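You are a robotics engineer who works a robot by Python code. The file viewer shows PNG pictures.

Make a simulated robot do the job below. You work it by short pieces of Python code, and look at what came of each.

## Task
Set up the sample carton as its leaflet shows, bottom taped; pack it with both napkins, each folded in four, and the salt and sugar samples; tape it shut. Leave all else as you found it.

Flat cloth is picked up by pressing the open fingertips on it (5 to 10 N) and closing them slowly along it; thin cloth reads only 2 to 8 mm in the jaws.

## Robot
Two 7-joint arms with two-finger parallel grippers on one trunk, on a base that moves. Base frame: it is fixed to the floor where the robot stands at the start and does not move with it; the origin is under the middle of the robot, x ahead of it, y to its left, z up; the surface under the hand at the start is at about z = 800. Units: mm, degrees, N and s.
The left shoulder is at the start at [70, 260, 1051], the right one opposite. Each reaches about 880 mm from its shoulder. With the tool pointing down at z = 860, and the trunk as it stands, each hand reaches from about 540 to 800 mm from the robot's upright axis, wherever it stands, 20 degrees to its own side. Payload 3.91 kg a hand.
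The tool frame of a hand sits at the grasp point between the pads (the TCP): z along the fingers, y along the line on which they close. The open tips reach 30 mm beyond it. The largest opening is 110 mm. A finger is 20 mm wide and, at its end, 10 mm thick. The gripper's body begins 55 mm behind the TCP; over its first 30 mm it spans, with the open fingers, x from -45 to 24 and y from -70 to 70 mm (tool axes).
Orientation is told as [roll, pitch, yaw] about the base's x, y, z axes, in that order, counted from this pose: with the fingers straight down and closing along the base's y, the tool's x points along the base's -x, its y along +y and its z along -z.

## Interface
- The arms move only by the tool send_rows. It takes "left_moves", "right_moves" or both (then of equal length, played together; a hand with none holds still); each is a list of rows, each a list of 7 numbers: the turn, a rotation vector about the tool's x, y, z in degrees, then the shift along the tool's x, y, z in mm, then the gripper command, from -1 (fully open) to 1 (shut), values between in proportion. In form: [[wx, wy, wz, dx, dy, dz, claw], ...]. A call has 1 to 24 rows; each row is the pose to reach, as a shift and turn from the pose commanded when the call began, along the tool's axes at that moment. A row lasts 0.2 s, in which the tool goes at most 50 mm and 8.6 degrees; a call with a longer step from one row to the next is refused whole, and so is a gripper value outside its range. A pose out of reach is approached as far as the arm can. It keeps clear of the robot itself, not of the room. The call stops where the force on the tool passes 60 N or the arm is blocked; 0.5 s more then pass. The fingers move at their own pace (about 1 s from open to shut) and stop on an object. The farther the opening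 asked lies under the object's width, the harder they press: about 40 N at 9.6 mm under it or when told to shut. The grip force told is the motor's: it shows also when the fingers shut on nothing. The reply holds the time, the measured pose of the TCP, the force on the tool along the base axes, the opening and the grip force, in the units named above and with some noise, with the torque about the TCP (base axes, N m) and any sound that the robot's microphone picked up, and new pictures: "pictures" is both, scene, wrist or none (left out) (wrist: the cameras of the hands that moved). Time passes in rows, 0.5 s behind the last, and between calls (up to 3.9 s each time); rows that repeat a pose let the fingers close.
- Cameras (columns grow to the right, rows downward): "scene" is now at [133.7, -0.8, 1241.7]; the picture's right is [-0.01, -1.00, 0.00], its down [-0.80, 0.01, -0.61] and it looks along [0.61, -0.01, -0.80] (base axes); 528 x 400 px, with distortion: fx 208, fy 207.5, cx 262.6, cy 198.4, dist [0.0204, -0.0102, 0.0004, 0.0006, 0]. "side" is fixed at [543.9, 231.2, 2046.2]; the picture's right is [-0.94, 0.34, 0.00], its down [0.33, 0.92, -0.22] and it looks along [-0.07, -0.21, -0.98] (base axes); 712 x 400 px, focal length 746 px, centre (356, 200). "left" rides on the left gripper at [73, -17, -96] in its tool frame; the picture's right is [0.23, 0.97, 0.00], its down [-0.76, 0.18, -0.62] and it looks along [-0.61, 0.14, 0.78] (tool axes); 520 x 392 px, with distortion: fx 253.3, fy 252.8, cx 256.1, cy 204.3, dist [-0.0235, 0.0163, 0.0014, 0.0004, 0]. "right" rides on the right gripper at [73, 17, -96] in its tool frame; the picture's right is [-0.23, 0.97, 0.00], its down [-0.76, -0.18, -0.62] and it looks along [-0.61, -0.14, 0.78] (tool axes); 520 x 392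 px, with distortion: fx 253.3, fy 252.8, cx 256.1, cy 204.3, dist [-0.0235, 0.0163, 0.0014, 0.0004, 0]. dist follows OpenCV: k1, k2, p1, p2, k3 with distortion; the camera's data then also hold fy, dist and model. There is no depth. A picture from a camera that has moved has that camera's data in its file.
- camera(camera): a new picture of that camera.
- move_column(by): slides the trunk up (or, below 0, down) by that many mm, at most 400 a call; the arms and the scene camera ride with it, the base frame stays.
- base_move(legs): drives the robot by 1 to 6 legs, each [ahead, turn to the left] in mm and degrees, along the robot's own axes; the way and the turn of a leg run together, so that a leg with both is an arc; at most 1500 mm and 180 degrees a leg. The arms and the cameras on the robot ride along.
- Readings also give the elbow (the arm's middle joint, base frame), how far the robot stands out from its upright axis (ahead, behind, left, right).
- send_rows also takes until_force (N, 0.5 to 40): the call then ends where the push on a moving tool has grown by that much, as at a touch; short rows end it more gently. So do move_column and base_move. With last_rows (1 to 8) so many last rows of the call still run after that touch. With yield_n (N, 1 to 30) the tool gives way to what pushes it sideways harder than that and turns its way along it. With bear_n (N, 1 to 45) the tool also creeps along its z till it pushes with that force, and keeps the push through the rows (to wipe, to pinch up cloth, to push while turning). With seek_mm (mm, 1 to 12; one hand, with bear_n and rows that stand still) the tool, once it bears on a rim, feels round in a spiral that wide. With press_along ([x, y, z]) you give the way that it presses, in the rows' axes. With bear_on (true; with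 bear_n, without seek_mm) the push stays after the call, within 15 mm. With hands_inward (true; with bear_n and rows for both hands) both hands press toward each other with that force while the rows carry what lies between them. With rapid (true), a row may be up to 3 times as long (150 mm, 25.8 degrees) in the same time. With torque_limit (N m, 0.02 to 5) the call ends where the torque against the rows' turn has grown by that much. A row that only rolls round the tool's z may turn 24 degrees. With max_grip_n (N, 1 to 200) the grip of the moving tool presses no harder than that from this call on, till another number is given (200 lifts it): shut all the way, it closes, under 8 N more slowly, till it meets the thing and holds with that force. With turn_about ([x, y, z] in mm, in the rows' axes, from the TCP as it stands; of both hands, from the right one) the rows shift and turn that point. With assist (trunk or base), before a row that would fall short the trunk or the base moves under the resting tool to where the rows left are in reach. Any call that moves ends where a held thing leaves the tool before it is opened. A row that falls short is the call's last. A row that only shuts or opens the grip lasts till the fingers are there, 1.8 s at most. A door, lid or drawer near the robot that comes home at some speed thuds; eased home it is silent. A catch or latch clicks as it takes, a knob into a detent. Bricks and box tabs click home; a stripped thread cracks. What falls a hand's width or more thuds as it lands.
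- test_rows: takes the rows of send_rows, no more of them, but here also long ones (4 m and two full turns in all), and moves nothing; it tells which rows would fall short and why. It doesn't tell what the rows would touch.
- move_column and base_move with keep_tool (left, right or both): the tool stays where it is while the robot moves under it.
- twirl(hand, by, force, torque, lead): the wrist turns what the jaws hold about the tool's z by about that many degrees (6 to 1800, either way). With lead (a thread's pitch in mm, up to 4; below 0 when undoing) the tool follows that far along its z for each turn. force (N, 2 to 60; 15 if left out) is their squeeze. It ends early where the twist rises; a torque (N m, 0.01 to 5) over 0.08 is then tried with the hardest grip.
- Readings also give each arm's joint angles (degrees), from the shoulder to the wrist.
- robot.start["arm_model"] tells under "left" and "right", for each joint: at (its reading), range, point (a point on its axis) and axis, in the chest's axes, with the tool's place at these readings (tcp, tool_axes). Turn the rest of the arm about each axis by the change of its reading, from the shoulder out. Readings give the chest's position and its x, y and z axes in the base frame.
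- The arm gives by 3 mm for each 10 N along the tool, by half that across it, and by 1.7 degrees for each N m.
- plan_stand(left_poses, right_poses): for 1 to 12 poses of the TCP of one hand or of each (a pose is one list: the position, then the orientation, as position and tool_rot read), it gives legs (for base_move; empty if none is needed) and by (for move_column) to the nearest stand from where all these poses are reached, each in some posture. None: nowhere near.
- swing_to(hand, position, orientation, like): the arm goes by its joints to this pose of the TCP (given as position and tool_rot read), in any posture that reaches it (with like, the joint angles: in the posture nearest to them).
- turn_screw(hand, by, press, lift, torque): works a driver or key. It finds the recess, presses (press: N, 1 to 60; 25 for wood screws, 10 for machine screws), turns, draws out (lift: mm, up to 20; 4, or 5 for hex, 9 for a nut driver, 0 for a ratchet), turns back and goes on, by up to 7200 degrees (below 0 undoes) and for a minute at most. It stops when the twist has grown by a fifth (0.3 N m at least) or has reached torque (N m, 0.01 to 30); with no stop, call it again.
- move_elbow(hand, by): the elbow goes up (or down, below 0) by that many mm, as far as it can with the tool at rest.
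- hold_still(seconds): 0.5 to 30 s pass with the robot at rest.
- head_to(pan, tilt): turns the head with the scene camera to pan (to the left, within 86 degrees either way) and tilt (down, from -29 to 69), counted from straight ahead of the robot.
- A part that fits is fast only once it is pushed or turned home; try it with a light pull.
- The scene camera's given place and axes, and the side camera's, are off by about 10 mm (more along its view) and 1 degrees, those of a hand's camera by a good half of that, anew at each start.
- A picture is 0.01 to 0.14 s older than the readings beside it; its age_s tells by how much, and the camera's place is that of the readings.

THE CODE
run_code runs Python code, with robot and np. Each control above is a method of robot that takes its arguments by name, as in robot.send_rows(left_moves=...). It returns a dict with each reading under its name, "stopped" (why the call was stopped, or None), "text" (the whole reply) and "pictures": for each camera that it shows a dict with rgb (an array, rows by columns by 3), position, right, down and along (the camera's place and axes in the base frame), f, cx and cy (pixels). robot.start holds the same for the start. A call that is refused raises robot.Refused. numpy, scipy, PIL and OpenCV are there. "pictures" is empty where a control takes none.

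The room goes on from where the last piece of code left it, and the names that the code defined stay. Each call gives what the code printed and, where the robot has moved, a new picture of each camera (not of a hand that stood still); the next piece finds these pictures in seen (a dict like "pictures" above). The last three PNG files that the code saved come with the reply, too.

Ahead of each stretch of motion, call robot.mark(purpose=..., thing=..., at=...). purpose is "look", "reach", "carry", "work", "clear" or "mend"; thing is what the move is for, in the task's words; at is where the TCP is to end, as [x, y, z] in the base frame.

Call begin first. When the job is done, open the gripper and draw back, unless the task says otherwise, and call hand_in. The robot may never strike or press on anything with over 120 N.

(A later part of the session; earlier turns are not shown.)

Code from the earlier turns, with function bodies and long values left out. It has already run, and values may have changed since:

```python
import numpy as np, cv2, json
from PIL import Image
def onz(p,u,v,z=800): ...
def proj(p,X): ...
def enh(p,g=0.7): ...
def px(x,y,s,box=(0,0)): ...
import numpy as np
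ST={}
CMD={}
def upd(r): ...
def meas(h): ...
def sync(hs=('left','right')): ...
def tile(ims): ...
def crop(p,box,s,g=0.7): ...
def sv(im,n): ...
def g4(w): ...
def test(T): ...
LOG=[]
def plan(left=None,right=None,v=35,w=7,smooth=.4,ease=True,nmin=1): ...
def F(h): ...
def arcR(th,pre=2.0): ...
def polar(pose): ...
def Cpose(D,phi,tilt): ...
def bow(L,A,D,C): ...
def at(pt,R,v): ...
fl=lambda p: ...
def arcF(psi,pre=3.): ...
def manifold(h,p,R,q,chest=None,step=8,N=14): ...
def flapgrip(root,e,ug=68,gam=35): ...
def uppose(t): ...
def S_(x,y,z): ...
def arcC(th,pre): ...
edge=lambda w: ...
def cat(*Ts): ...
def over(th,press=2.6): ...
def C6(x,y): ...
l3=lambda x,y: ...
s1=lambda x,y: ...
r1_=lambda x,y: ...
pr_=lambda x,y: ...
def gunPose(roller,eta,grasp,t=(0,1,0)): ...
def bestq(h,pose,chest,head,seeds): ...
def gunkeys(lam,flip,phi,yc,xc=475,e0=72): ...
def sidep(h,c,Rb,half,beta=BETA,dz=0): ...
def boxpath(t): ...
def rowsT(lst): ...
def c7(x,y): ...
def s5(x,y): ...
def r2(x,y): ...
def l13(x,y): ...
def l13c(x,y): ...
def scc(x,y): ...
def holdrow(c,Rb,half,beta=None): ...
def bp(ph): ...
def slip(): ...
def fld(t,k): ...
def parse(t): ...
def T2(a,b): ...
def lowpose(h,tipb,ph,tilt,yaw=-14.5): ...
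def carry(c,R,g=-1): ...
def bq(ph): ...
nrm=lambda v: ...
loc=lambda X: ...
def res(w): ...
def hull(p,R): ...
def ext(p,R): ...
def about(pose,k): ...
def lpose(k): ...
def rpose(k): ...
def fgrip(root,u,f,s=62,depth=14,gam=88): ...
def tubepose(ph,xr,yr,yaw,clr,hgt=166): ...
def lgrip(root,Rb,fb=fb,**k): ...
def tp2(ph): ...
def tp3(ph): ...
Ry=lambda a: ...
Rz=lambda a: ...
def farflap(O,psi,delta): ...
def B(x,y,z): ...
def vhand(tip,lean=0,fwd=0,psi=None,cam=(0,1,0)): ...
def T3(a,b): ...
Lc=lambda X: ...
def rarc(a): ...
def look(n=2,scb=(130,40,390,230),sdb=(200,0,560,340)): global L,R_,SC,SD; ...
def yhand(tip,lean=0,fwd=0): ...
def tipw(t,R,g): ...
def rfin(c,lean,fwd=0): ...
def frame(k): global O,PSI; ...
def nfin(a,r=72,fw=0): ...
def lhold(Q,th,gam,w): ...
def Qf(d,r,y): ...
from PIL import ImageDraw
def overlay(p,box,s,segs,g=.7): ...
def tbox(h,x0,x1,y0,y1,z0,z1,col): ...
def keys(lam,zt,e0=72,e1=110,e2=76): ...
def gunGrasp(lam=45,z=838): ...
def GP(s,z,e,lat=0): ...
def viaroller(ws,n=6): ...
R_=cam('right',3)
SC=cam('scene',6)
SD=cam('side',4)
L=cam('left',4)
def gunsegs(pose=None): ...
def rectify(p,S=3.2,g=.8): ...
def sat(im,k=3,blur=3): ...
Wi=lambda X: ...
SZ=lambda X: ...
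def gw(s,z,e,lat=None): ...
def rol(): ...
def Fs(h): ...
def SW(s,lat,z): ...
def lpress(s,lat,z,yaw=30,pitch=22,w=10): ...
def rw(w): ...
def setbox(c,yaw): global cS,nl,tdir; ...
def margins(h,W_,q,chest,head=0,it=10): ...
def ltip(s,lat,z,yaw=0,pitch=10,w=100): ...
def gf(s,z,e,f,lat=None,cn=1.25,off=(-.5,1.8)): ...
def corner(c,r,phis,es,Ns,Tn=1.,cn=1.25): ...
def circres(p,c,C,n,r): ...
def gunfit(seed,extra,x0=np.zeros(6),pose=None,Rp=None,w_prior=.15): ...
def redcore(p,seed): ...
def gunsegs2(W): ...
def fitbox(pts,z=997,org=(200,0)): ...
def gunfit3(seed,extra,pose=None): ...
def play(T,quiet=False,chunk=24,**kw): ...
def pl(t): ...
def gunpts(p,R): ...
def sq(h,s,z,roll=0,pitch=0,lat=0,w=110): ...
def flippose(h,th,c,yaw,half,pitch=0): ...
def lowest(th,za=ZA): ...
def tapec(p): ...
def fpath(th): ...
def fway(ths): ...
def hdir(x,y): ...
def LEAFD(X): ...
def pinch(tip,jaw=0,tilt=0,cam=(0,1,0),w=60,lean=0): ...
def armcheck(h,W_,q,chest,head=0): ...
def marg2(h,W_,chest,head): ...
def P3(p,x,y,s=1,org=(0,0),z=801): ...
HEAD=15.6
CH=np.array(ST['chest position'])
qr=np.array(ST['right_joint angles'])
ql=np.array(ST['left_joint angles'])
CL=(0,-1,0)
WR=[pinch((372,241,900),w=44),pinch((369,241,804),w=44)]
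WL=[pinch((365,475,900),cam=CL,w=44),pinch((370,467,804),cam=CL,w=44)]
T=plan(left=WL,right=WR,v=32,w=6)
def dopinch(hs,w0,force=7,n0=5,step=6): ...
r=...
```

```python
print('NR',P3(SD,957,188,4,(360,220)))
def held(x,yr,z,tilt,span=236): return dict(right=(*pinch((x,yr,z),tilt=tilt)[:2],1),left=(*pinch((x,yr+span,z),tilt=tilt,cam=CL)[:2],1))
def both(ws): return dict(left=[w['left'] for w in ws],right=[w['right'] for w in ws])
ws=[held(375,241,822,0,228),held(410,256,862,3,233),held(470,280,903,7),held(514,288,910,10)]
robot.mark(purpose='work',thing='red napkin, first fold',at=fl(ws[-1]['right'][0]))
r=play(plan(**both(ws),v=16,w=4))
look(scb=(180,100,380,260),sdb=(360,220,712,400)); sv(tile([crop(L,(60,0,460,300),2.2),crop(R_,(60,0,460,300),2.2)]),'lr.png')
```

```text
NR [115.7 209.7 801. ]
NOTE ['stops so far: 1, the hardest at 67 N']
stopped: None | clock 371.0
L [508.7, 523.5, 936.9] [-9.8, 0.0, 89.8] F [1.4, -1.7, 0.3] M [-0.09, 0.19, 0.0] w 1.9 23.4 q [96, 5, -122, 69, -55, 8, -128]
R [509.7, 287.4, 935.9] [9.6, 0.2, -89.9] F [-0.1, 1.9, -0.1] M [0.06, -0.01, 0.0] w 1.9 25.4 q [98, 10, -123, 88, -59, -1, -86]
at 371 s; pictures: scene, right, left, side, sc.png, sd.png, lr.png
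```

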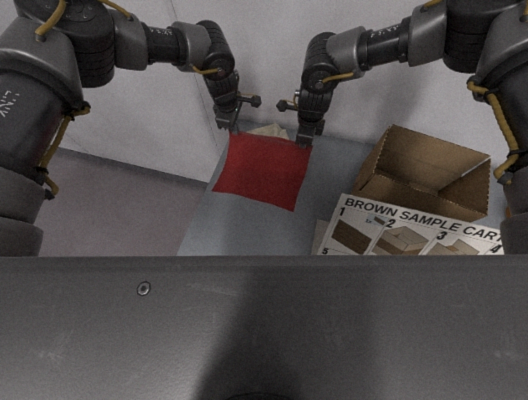

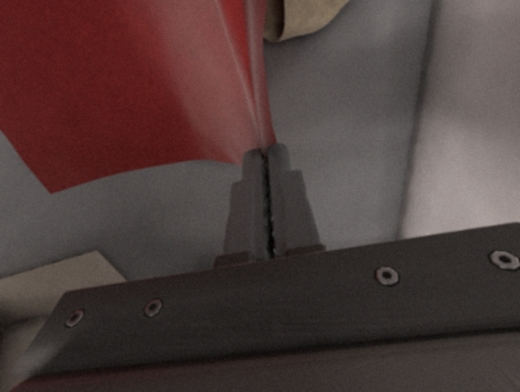

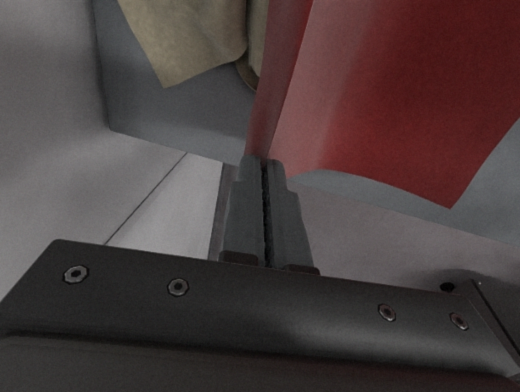

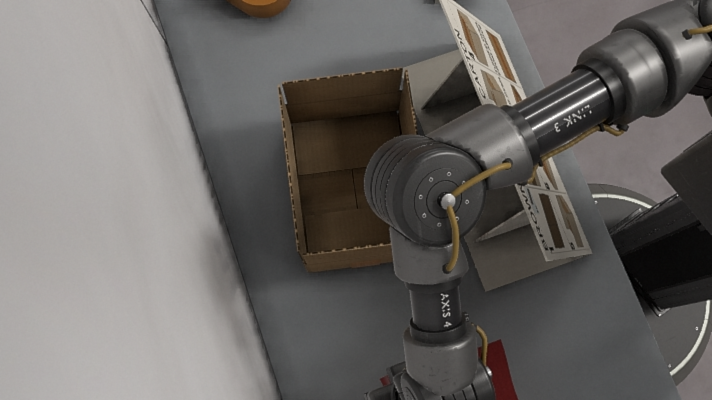

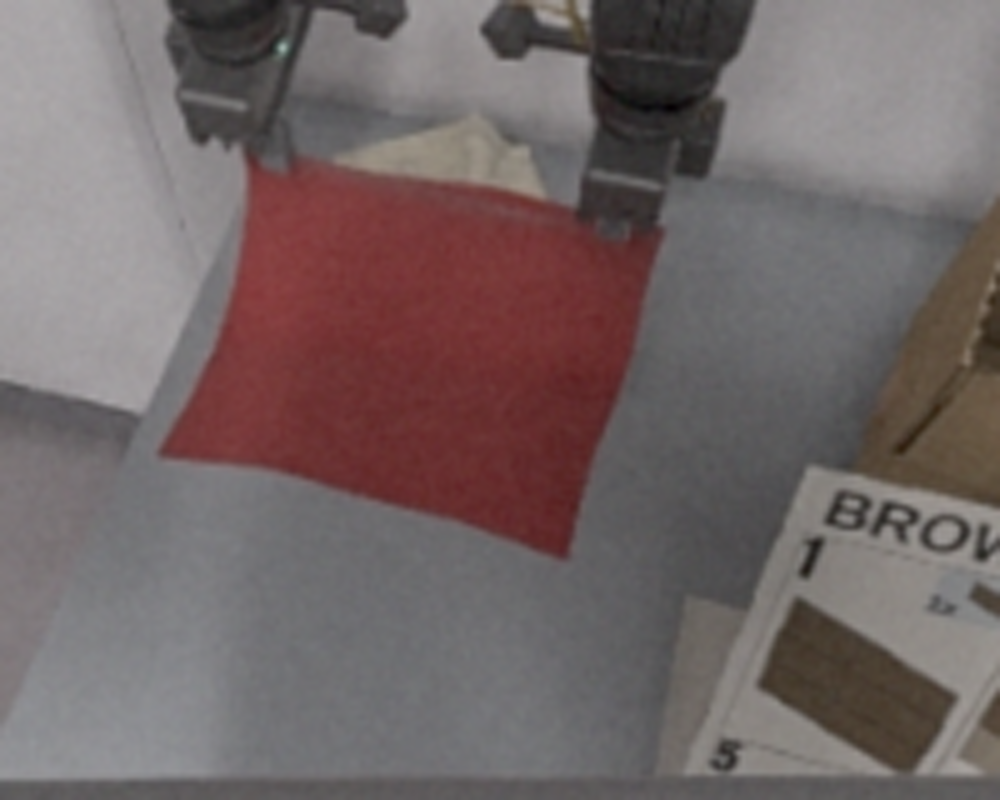

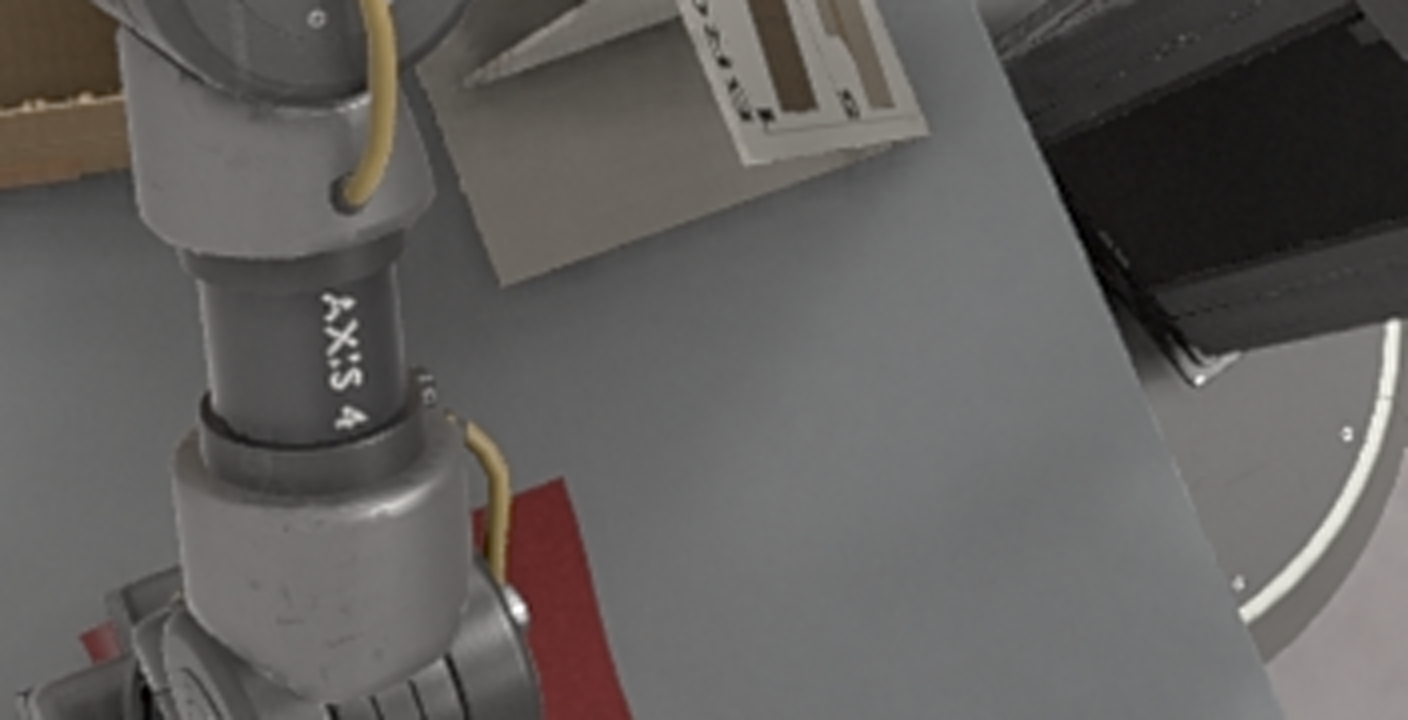

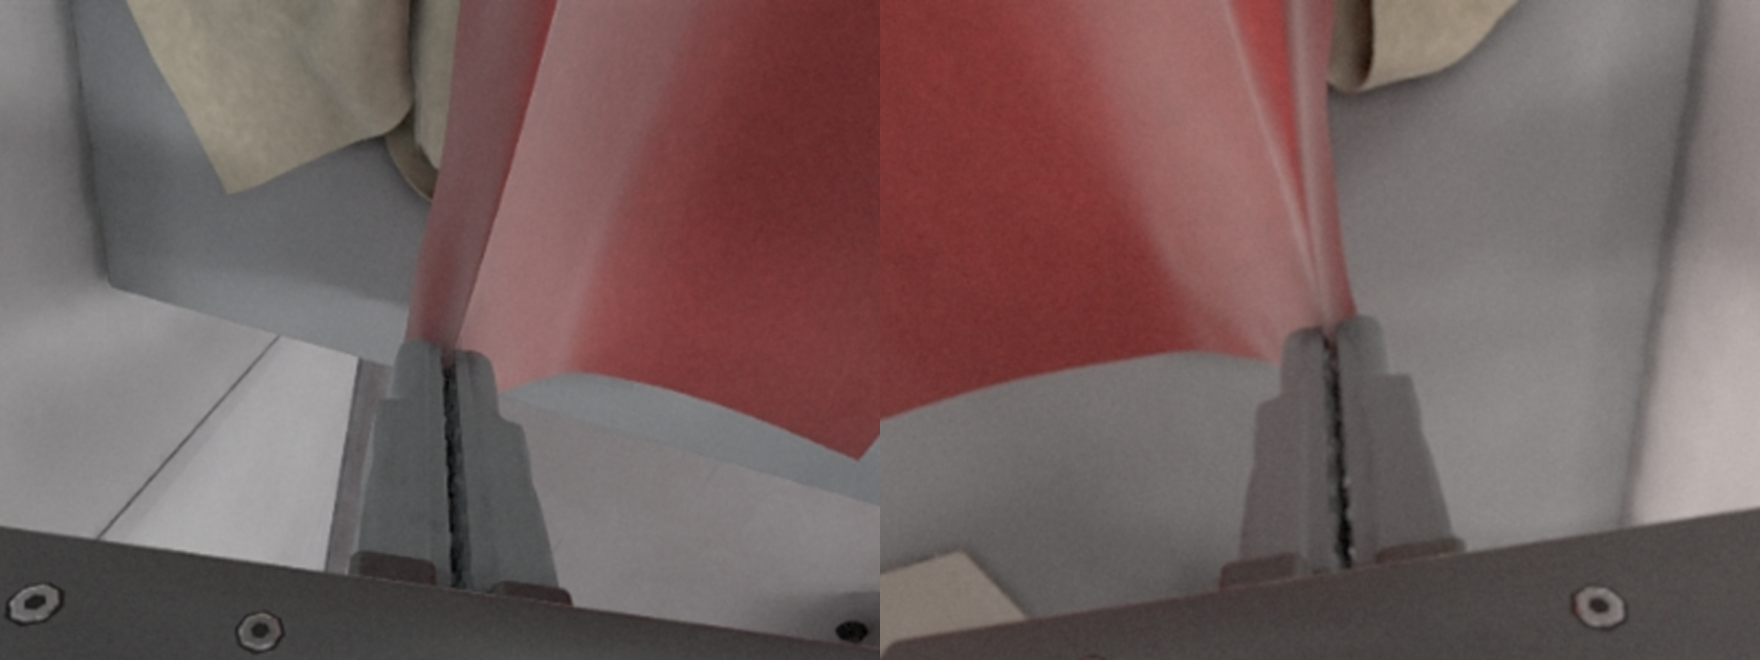

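```python
NRp=(P3(R_,51,193)+P3(SD,563,478,4,(360,220)))/2; NLp=(P3(L,451,208)+P3(SC,160,455,5,(180,100)))/2
print(P3(R_,51,193),P3(SD,563,478,4,(360,220)),P3(L,451,208),P3(SC,160,455,5,(180,100)),'NL at pinch',P3(SC,128,742,5,(180,100)), 'mid edge',P3(SC,350,492,5,(180,100)))
xr=NRp[0]+47; xl=NLp[0]+48; ym=(NRp[1]+NLp[1])/2
def held2(xr,xl,z,tilt,span=232,ym=None): return dict(right=(*pinch((xr,ym-span/2,z),tilt=tilt)[:2],1),left=(*pinch((xl,ym+span/2,z),tilt=tilt,cam=CL)[:2],1))
xf=(NRp[0]+NLp[0])/2+150
ws=[held2(xf+5,xf+5,900,13,234,ym),held2(xr+52,xl+52,866,20,233,ym),held2(xr+12,xl+12,826,25,232,ym),held2(xr,xl,813,26,232,ym)]
print(xr,xl,ym); armcheck('right',[w['right'] for w in ws],np.array(ST['right_joint angles']),CH,HEAD)
T=plan(**both(ws),v=14,w=4); t_=test(T)
if 'every row' in t_['text']:
    r=play(T)
    look(scb=(180,100,380,260),sdb=(360,220,712,400)); sv(tile([crop(L,(60,0,460,300),2.2),crop(R_,(60,0,460,300),2.2)]),'lr.png')
```

```text
[315.5 266.7 801. ] [315.8 264.8 801. ] [318.8 564.4 801. ] [317.7 562.9 801. ] NL at pinch [120.4 506.9 801. ] mid edge [324.4 422.7 801. ]
362.65 366.25 414.7
  r [465. 298. 929.] err 0 marg 19 [95, 9, -119, 97, -65, -11, -77] el [ 429.   94. 1301.] leaf 198 xmax 452
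  r [404. 298. 894.] err 0 marg 17 [92, 3, -124, 108, -67, -25, -59] el [ 420.  136. 1278.] leaf 135 xmax 420
  r [362. 299. 853.] err 0 marg 13 [87, -5, -129, 109, -71, -35, -46] el [ 399.  183. 1238.] leaf 119 xmax 399
  r [349. 299. 840.] err 0 marg 11 [84, -8, -131, 109, -73, -37, -42] el [ 391.  195. 1223.] leaf 117 xmax 391
TEST 16 rows: every row is in reach
NOTE ['stops so far: 1, the hardest at 67 N']
stopped: None | clock 374.9
L [353.3, 531.2, 837.3] [-26.1, 0.1, 90.1] F [1.1, 0.0, -0.1] M [0.01, 0.16, 0.02] w 1.9 23.3 q [82, 23, -124, 109, -43, -42, -119]
R [350.1, 298.0, 837.0] [25.4, 0.2, -89.9] F [0.0, -0.1, 0.1] M [0.02, 0.02, 0.01] w 1.9 25.6 q [84, -7, -131, 109, -72, -37, -44]
at 375 s; pictures: scene, right, left, side, sc.png, sd.png, lr.png
```

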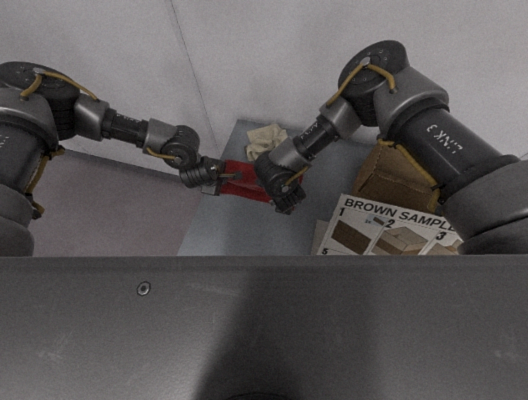

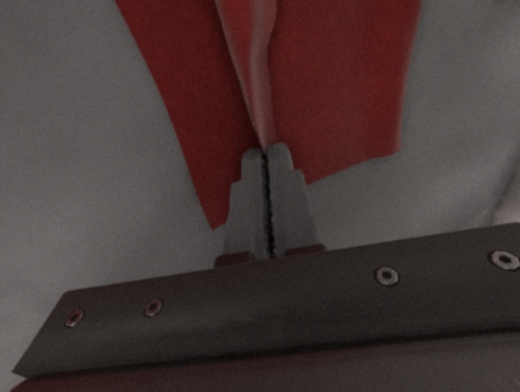

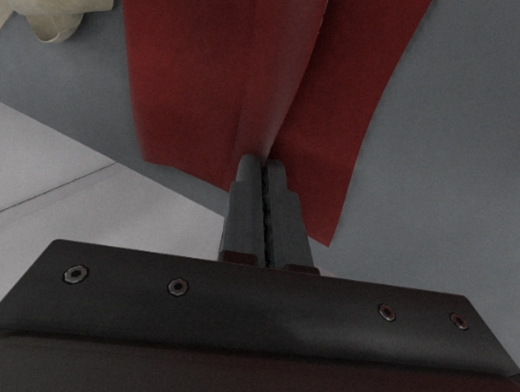

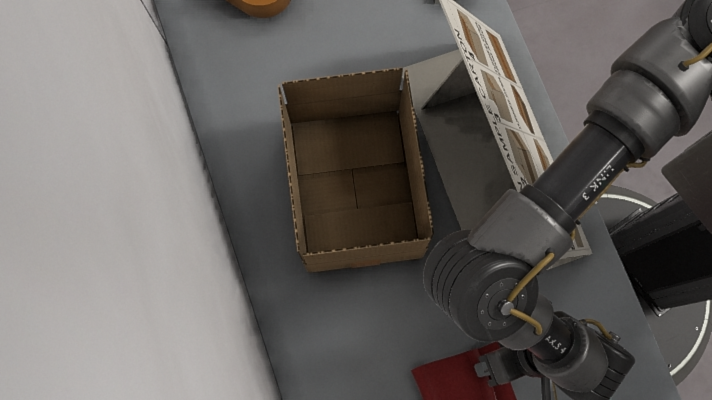

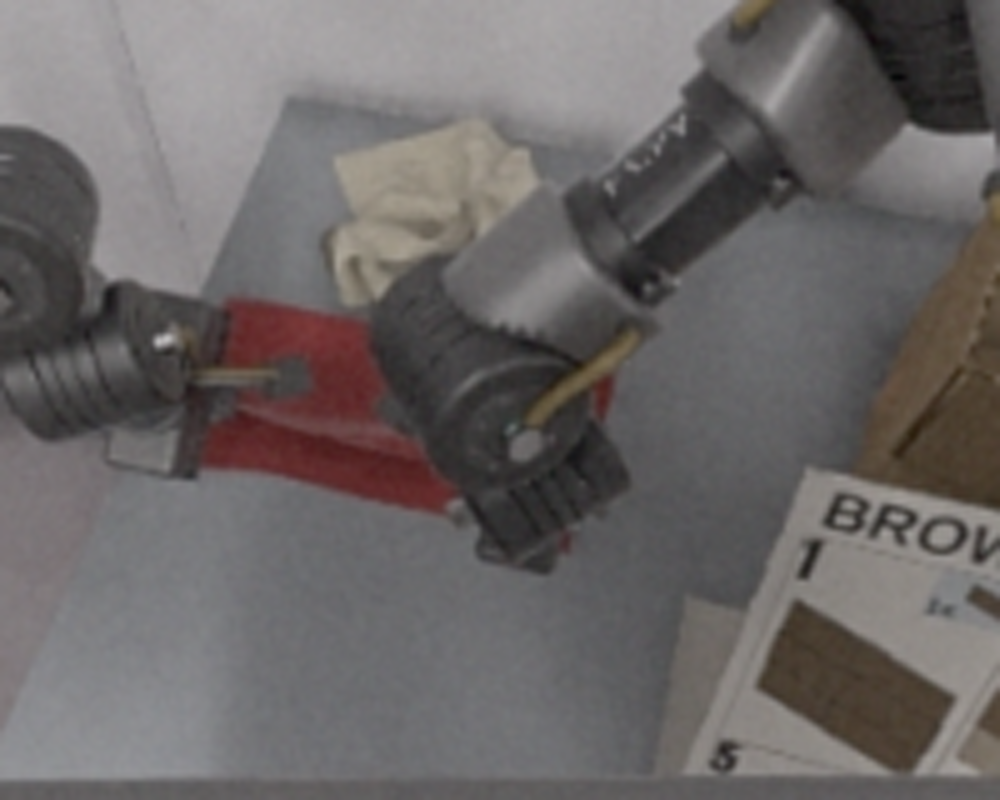

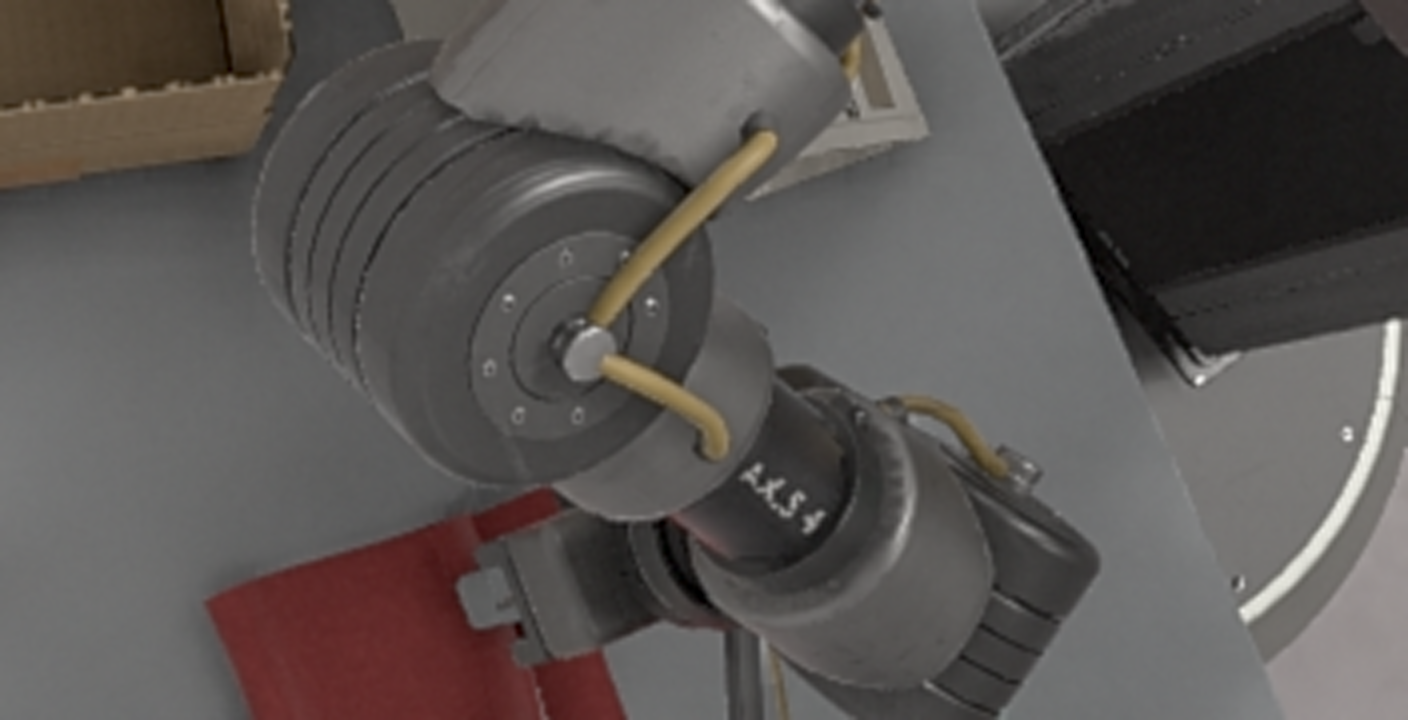

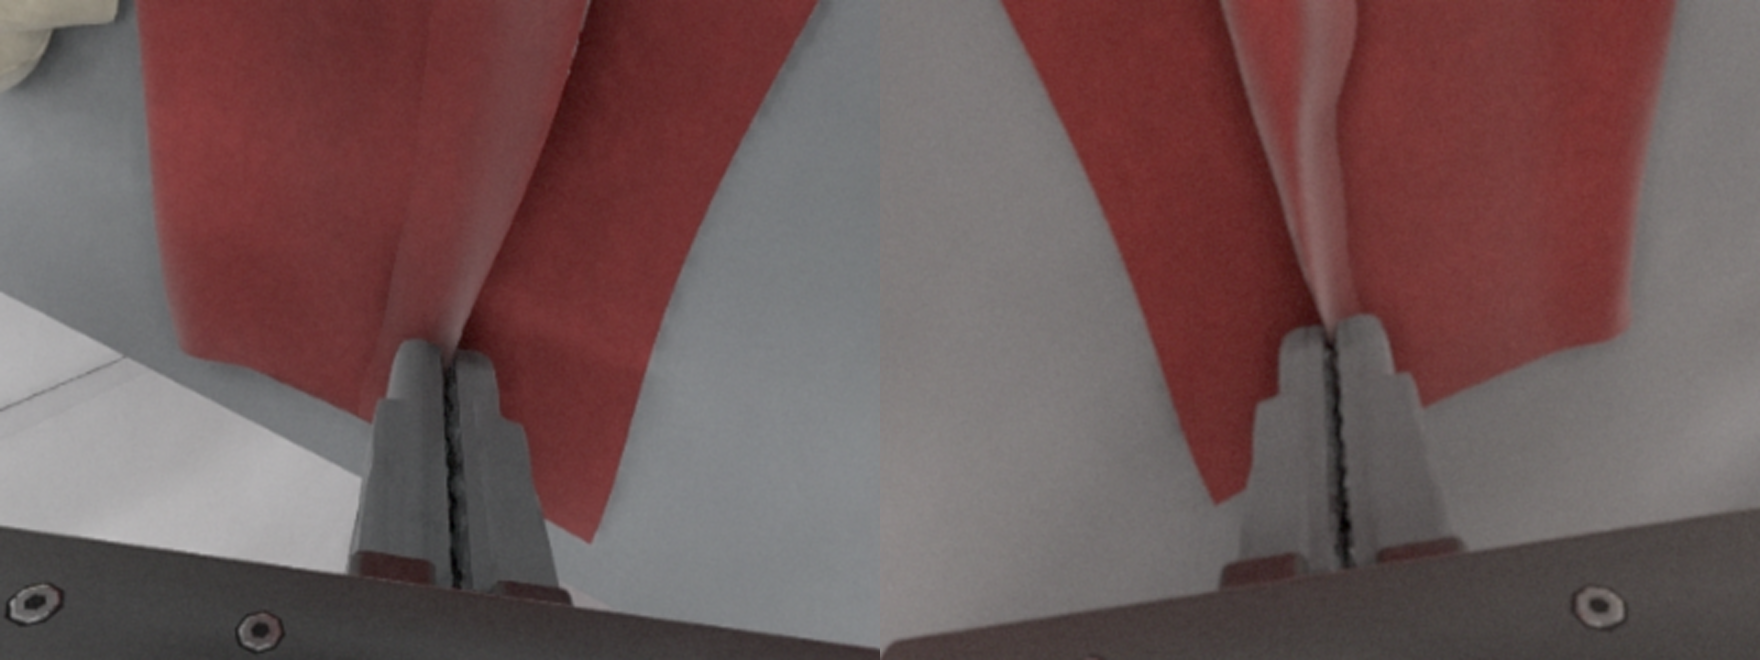

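```python
print('fold R',P3(SD,207,603,4,(360,220),805),'NR',P3(R_,213,229),'NL',P3(L,329,246),'fold L',P3(L,144,160,z=806))
def free2(xr,xl,z,tilt,w,span=232): return dict(right=pinch((xr,ym-span/2,z),tilt=tilt,w=w),left=pinch((xl,ym+span/2,z),tilt=tilt,cam=CL,w=w))
ws=[free2(xr-3,xl-3,814,22,14),free2(xr-14,xl-14,813,13,30),free2(xr-30,xl-30,812,7,36)]
robot.mark(purpose='clear',thing='red napkin, folded in half',at=fl(ws[-1]['right'][0]))
T=plan(**both(ws),v=7,w=3.5); armcheck('right',[w['right'] for w in ws],np.array(ST['right_joint angles']),CH,HEAD)
r=play(T)
look(scb=(180,100,380,260),sdb=(360,220,712,400)); sv(tile([crop(L,(60,0,460,300),2.2),crop(R_,(60,0,460,300),2.2)]),'lr.png')
```

```text
fold R [471.1 262.3 805. ] NR [320.5 266.7 801. ] NL [312.2 565.1 801. ] fold L [456.9 565.1 806. ]
  r [348. 299. 842.] err 0 marg 13 [85, -4, -128, 109, -71, -34, -48] el [ 400.  177. 1225.] leaf 119 xmax 400
  r [342. 299. 842.] err 0 marg 17 [84, 1, -123, 108, -67, -27, -58] el [ 413.  144. 1222.] leaf 123 xmax 413
  r [329. 299. 842.] err 0 marg 19 [84, 3, -121, 108, -65, -22, -61] el [ 416.  132. 1221.] leaf 125 xmax 416
NOTE ['stops so far: 1, the hardest at 67 N']
stopped: None | clock 377.0
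L [332.6, 531.5, 839.1] [-7.2, 0.2, 90.1] F [1.3, 0.2, -0.3] M [-0.03, 0.16, 0.01] w 35.8 0.1 q [85, 19, -122, 103, -55, -19, -114]
R [329.4, 298.6, 839.7] [6.5, 0.1, -89.8] F [0.0, 0.3, 0.0] M [-0.03, -0.01, 0.0] w 35.8 0.1 q [85, 2, -125, 107, -61, -20, -61]
at 377 s; pictures: scene, right, left, side, sc.png, sd.png, lr.png
```

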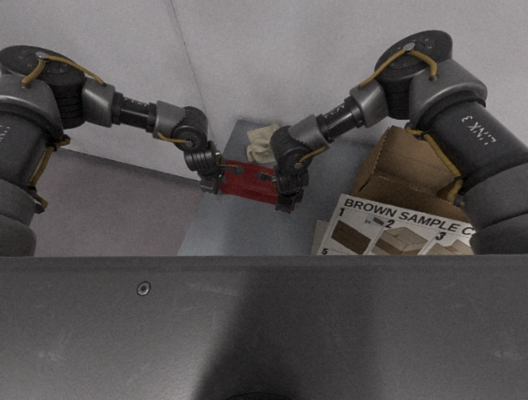

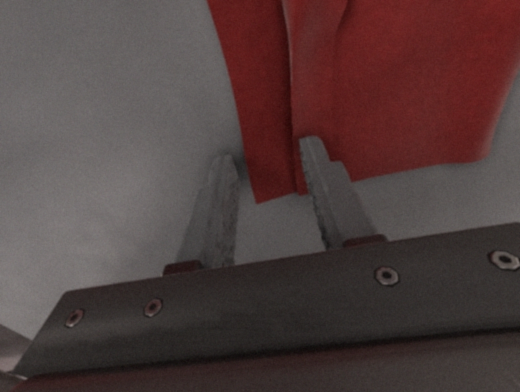

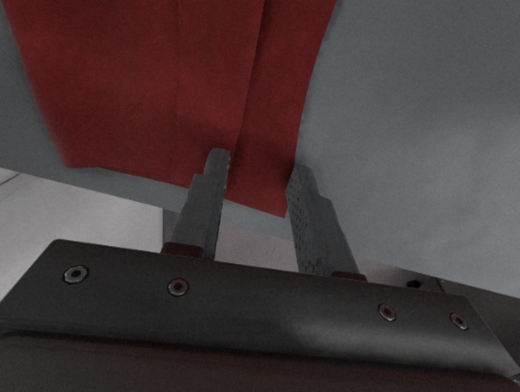

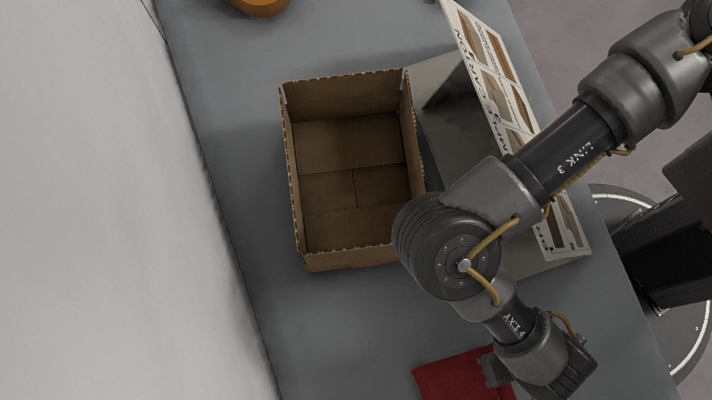

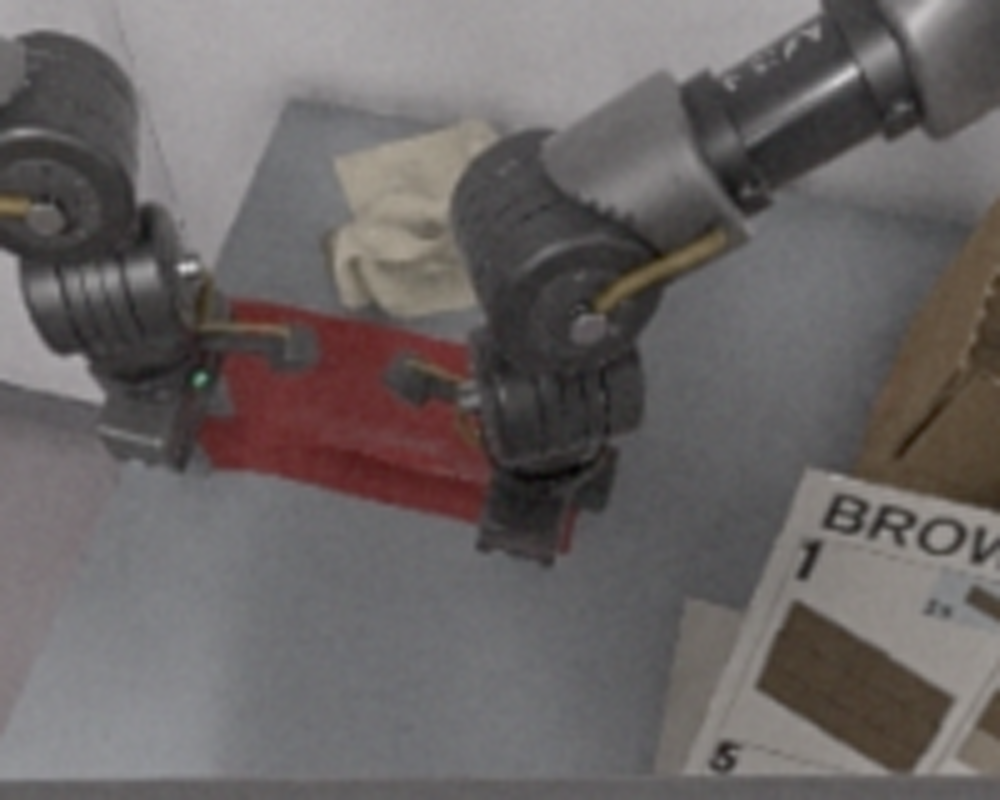

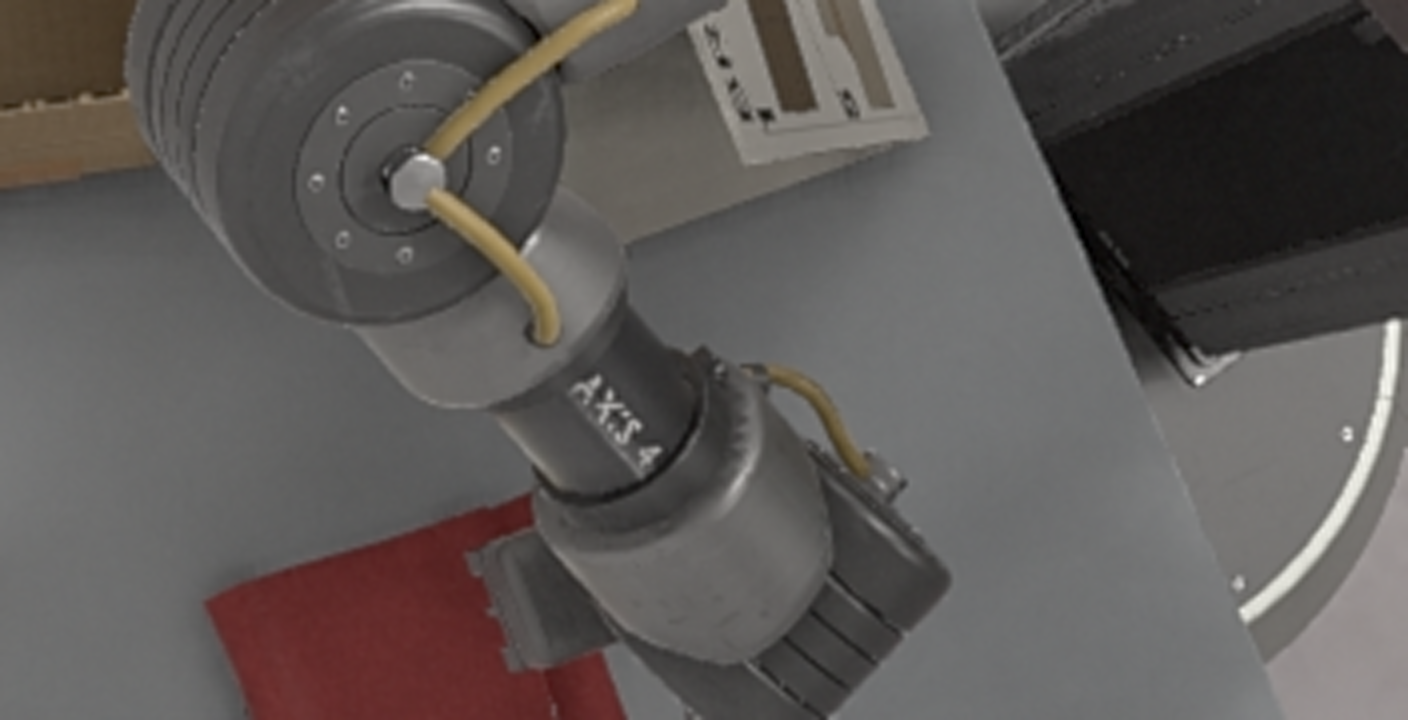

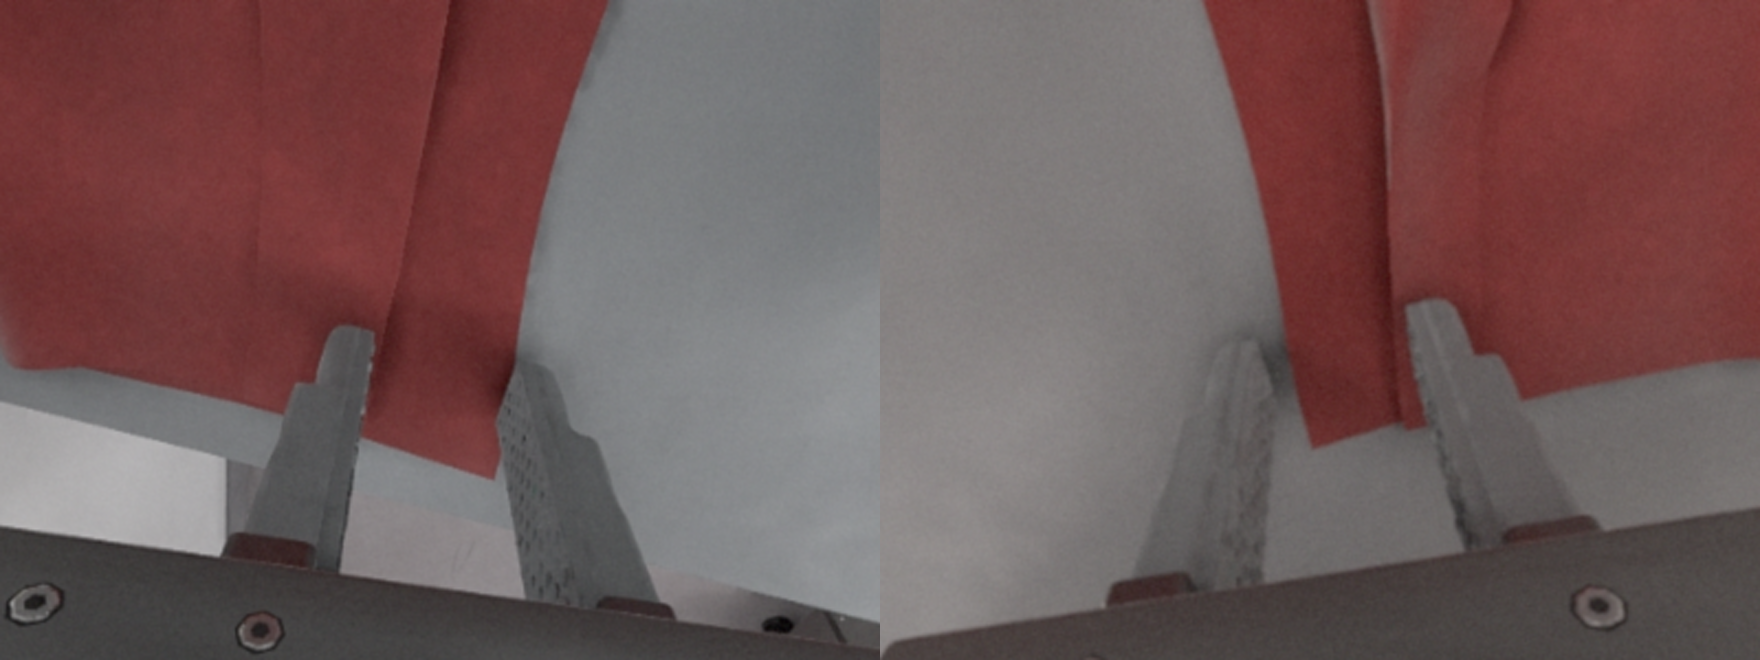

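```python
def topview(p,x0,x1,y0,y1,z=802,S=3,g=.7,grid=50):
    xs=np.arange(x1,x0,-1/S); ys=np.arange(y1,y0,-1/S); Y,X=np.meshgrid(ys,xs); Pw=np.stack([X,Y,np.full_like(X,z)],-1).reshape(-1,3)
    uv=proj(p,Pw).reshape(*X.shape,2).astype(np.float32); c=(Pw-np.array(p['position'])); dz=c@np.array(p['along']); bad=(dz<.45*np.linalg.norm(c,axis=1)).reshape(X.shape); uv[bad]=-9
    im=Image.fromarray(np.clip(cv2.remap(enh(p,g).astype(np.float32),uv[...,0],uv[...,1],cv2.INTER_CUBIC),0,255).astype(np.uint8)); d=ImageDraw.Draw(im)
    for x in range(int(np.ceil(x0/grid))*grid,int(x1)+1,grid):
        for y in range(int(np.ceil(y0/grid))*grid,int(y1)+1,grid):
            u,v=(y1-y)*S,(x1-x)*S; d.line([u-4,v,u+4,v],fill='cyan'); d.line([u,v-4,u,v+4],fill='cyan')
        d.text((2,(x1-x)*S-12),str(x),fill='yellow')
    for y in range(int(np.ceil(y0/grid))*grid,int(y1)+1,grid): d.text(((y1-y)*S+3,2),str(y),fill='yellow')
    return np.array(im)
sv(np.vstack([tile([topview(L,280,520,420,600,804,3),topview(R_,280,520,230,420,804,3)]),tile([topview(SC,280,520,420,600,804,3),topview(SC,280,520,230,420,804,3)])]),'a.png')
```

```text
at 377 s; pictures: a.png
```

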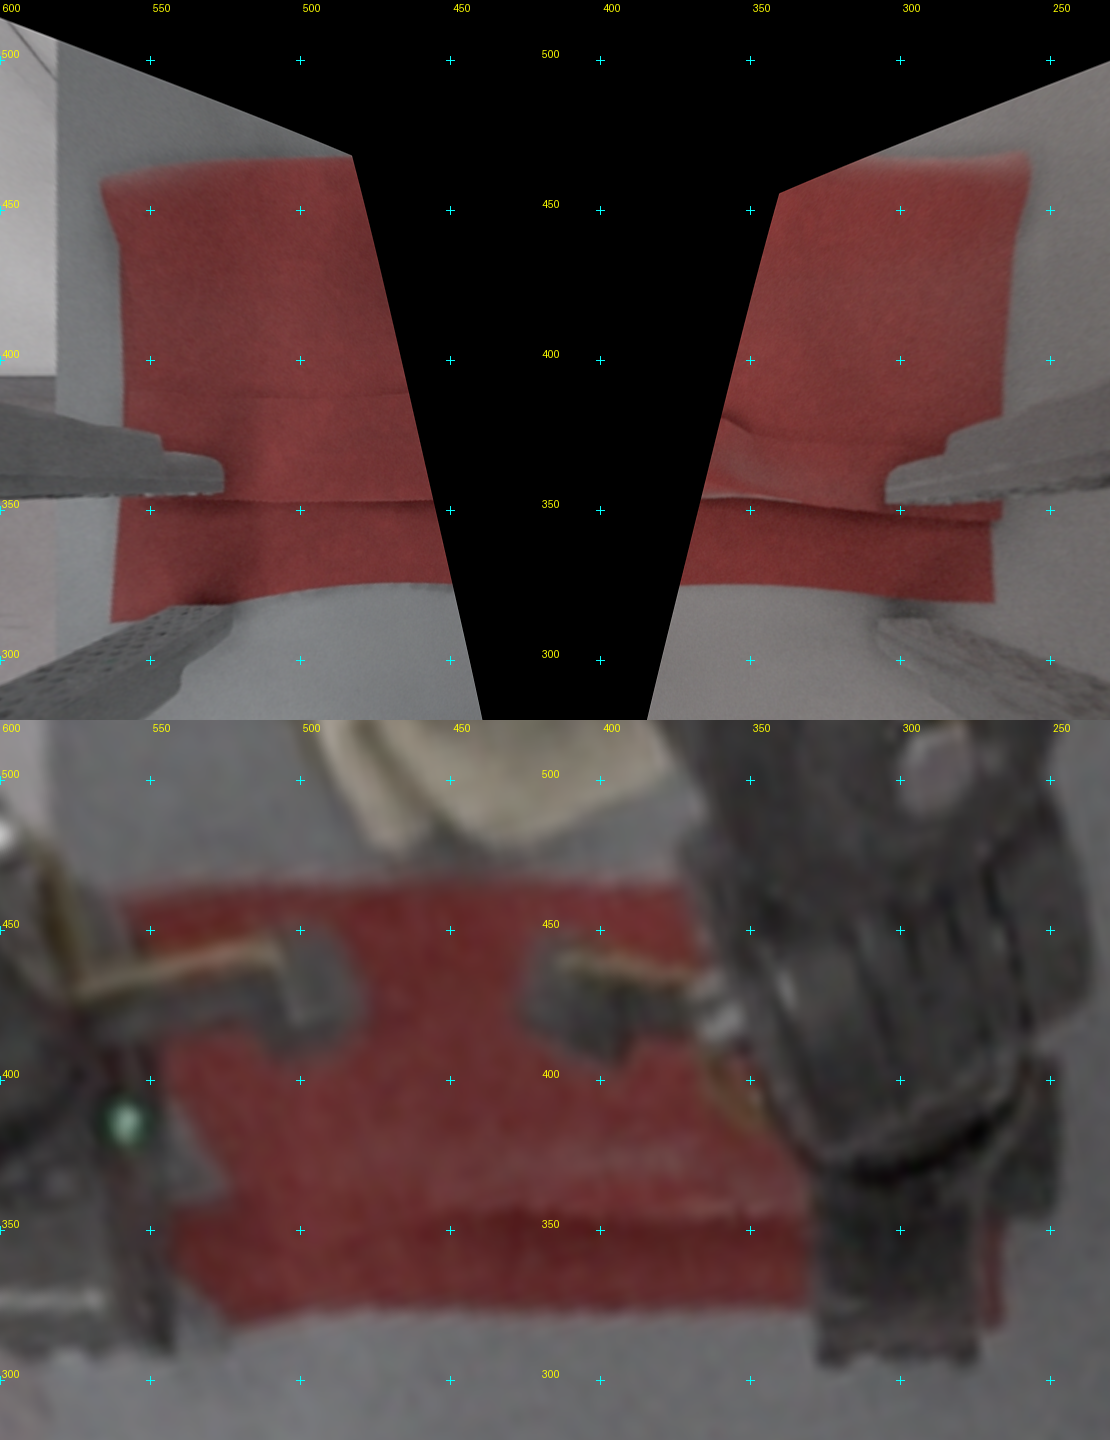

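```python
def hp(h,x,y,z,tilt=0,w=42,g=None):
    q=pinch((x,y,z),tilt=tilt,w=w,cam=CL if h=='left' else (0,1,0)); return q if g is None else (q[0],q[1],g)
def scoop(hs,w0,dirs,force=6,n0=3,step=4):
    # dirs[h]: unit vector in which the hand shifts while closing (None: symmetric)
    T={}
    for h in hs:
        p,R=CMD[h]; d=np.zeros(3) if dirs[h] is None else np.array(dirs[h],float); rows=[(p,R,g4(w0))]*n0; k=0
        for w in list(np.arange(w0-step,11,-step))+[6,0]:
            k+=1; sh=(w0-max(w,3))/2
            rows.append((p+d*sh+(R[:,0]*.4*(-1)**k if dirs[h] is None else 0),R,g4(w) if w else 1))
        rows+= [rows[-1]]*2; T[h]=rows
    return play(T,bear_n=force)
WR=[hp('right',350,298,832,4,38),hp('right',440,295,832,0),hp('right',453,295,805.5,-1.5)]
WL=[hp('left',354,532,832,4,38),hp('left',440,534,832,0),hp('left',451,534,805.5,-1.5)]
robot.mark(purpose='mend',thing='red napkin, hem turned back',at=fl(WR[-1][0]))
r=play(plan(left=WL,right=WR,v=20,w=4))
r=scoop(['left','right'],42,dict(left=(-1,0,0),right=(-1,0,0)))
look(scb=(180,100,380,260),sdb=(360,220,712,400)); sv(tile([crop(L,(60,0,460,300),2.2),crop(R_,(60,0,460,300),2.2)]),'lr.png')
```

```text
NOTE ['stops so far: 1, the hardest at 67 N']
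stopped: None | clock 379.1
L [451.7, 535.0, 833.1] [1.3, 0.2, 90.0] F [0.9, 0.7, 0.4] M [-0.08, 0.12, 0.03] w 42.9 0.2 q [84, 4, -124, 62, -57, 10, -134]
R [454.3, 295.0, 832.1] [-2.0, 0.0, -89.8] F [0.2, 0.4, -0.1] M [-0.05, 0.01, 0.01] w 42.9 0.1 q [86, 7, -125, 80, -55, 4, -90]
NOTE ['left_mean force: [2.42, -0.9, 6.0]', 'right_mean force: [1.38, 1.15, 6.42]', 'stops so far: 1, the hardest at 67 N']
stopped: None | clock 382.1
L [432.8, 533.0, 831.3] [1.3, 0.1, 90.1] F [2.8, -1.0, 6.8] M [-0.06, 0.19, 0.0] w 9.0 13.1 q [84, 7, -123, 68, -57, 7, -131]
R [434.6, 295.0, 831.5] [-1.8, 0.2, -89.9] F [1.6, 1.2, 6.9] M [-0.02, -0.01, 0.01] w 8.8 13.0 q [85, 8, -124, 84, -55, 1, -87]
at 382 s; pictures: scene, right, left, side, sc.png, sd.png, lr.png
```

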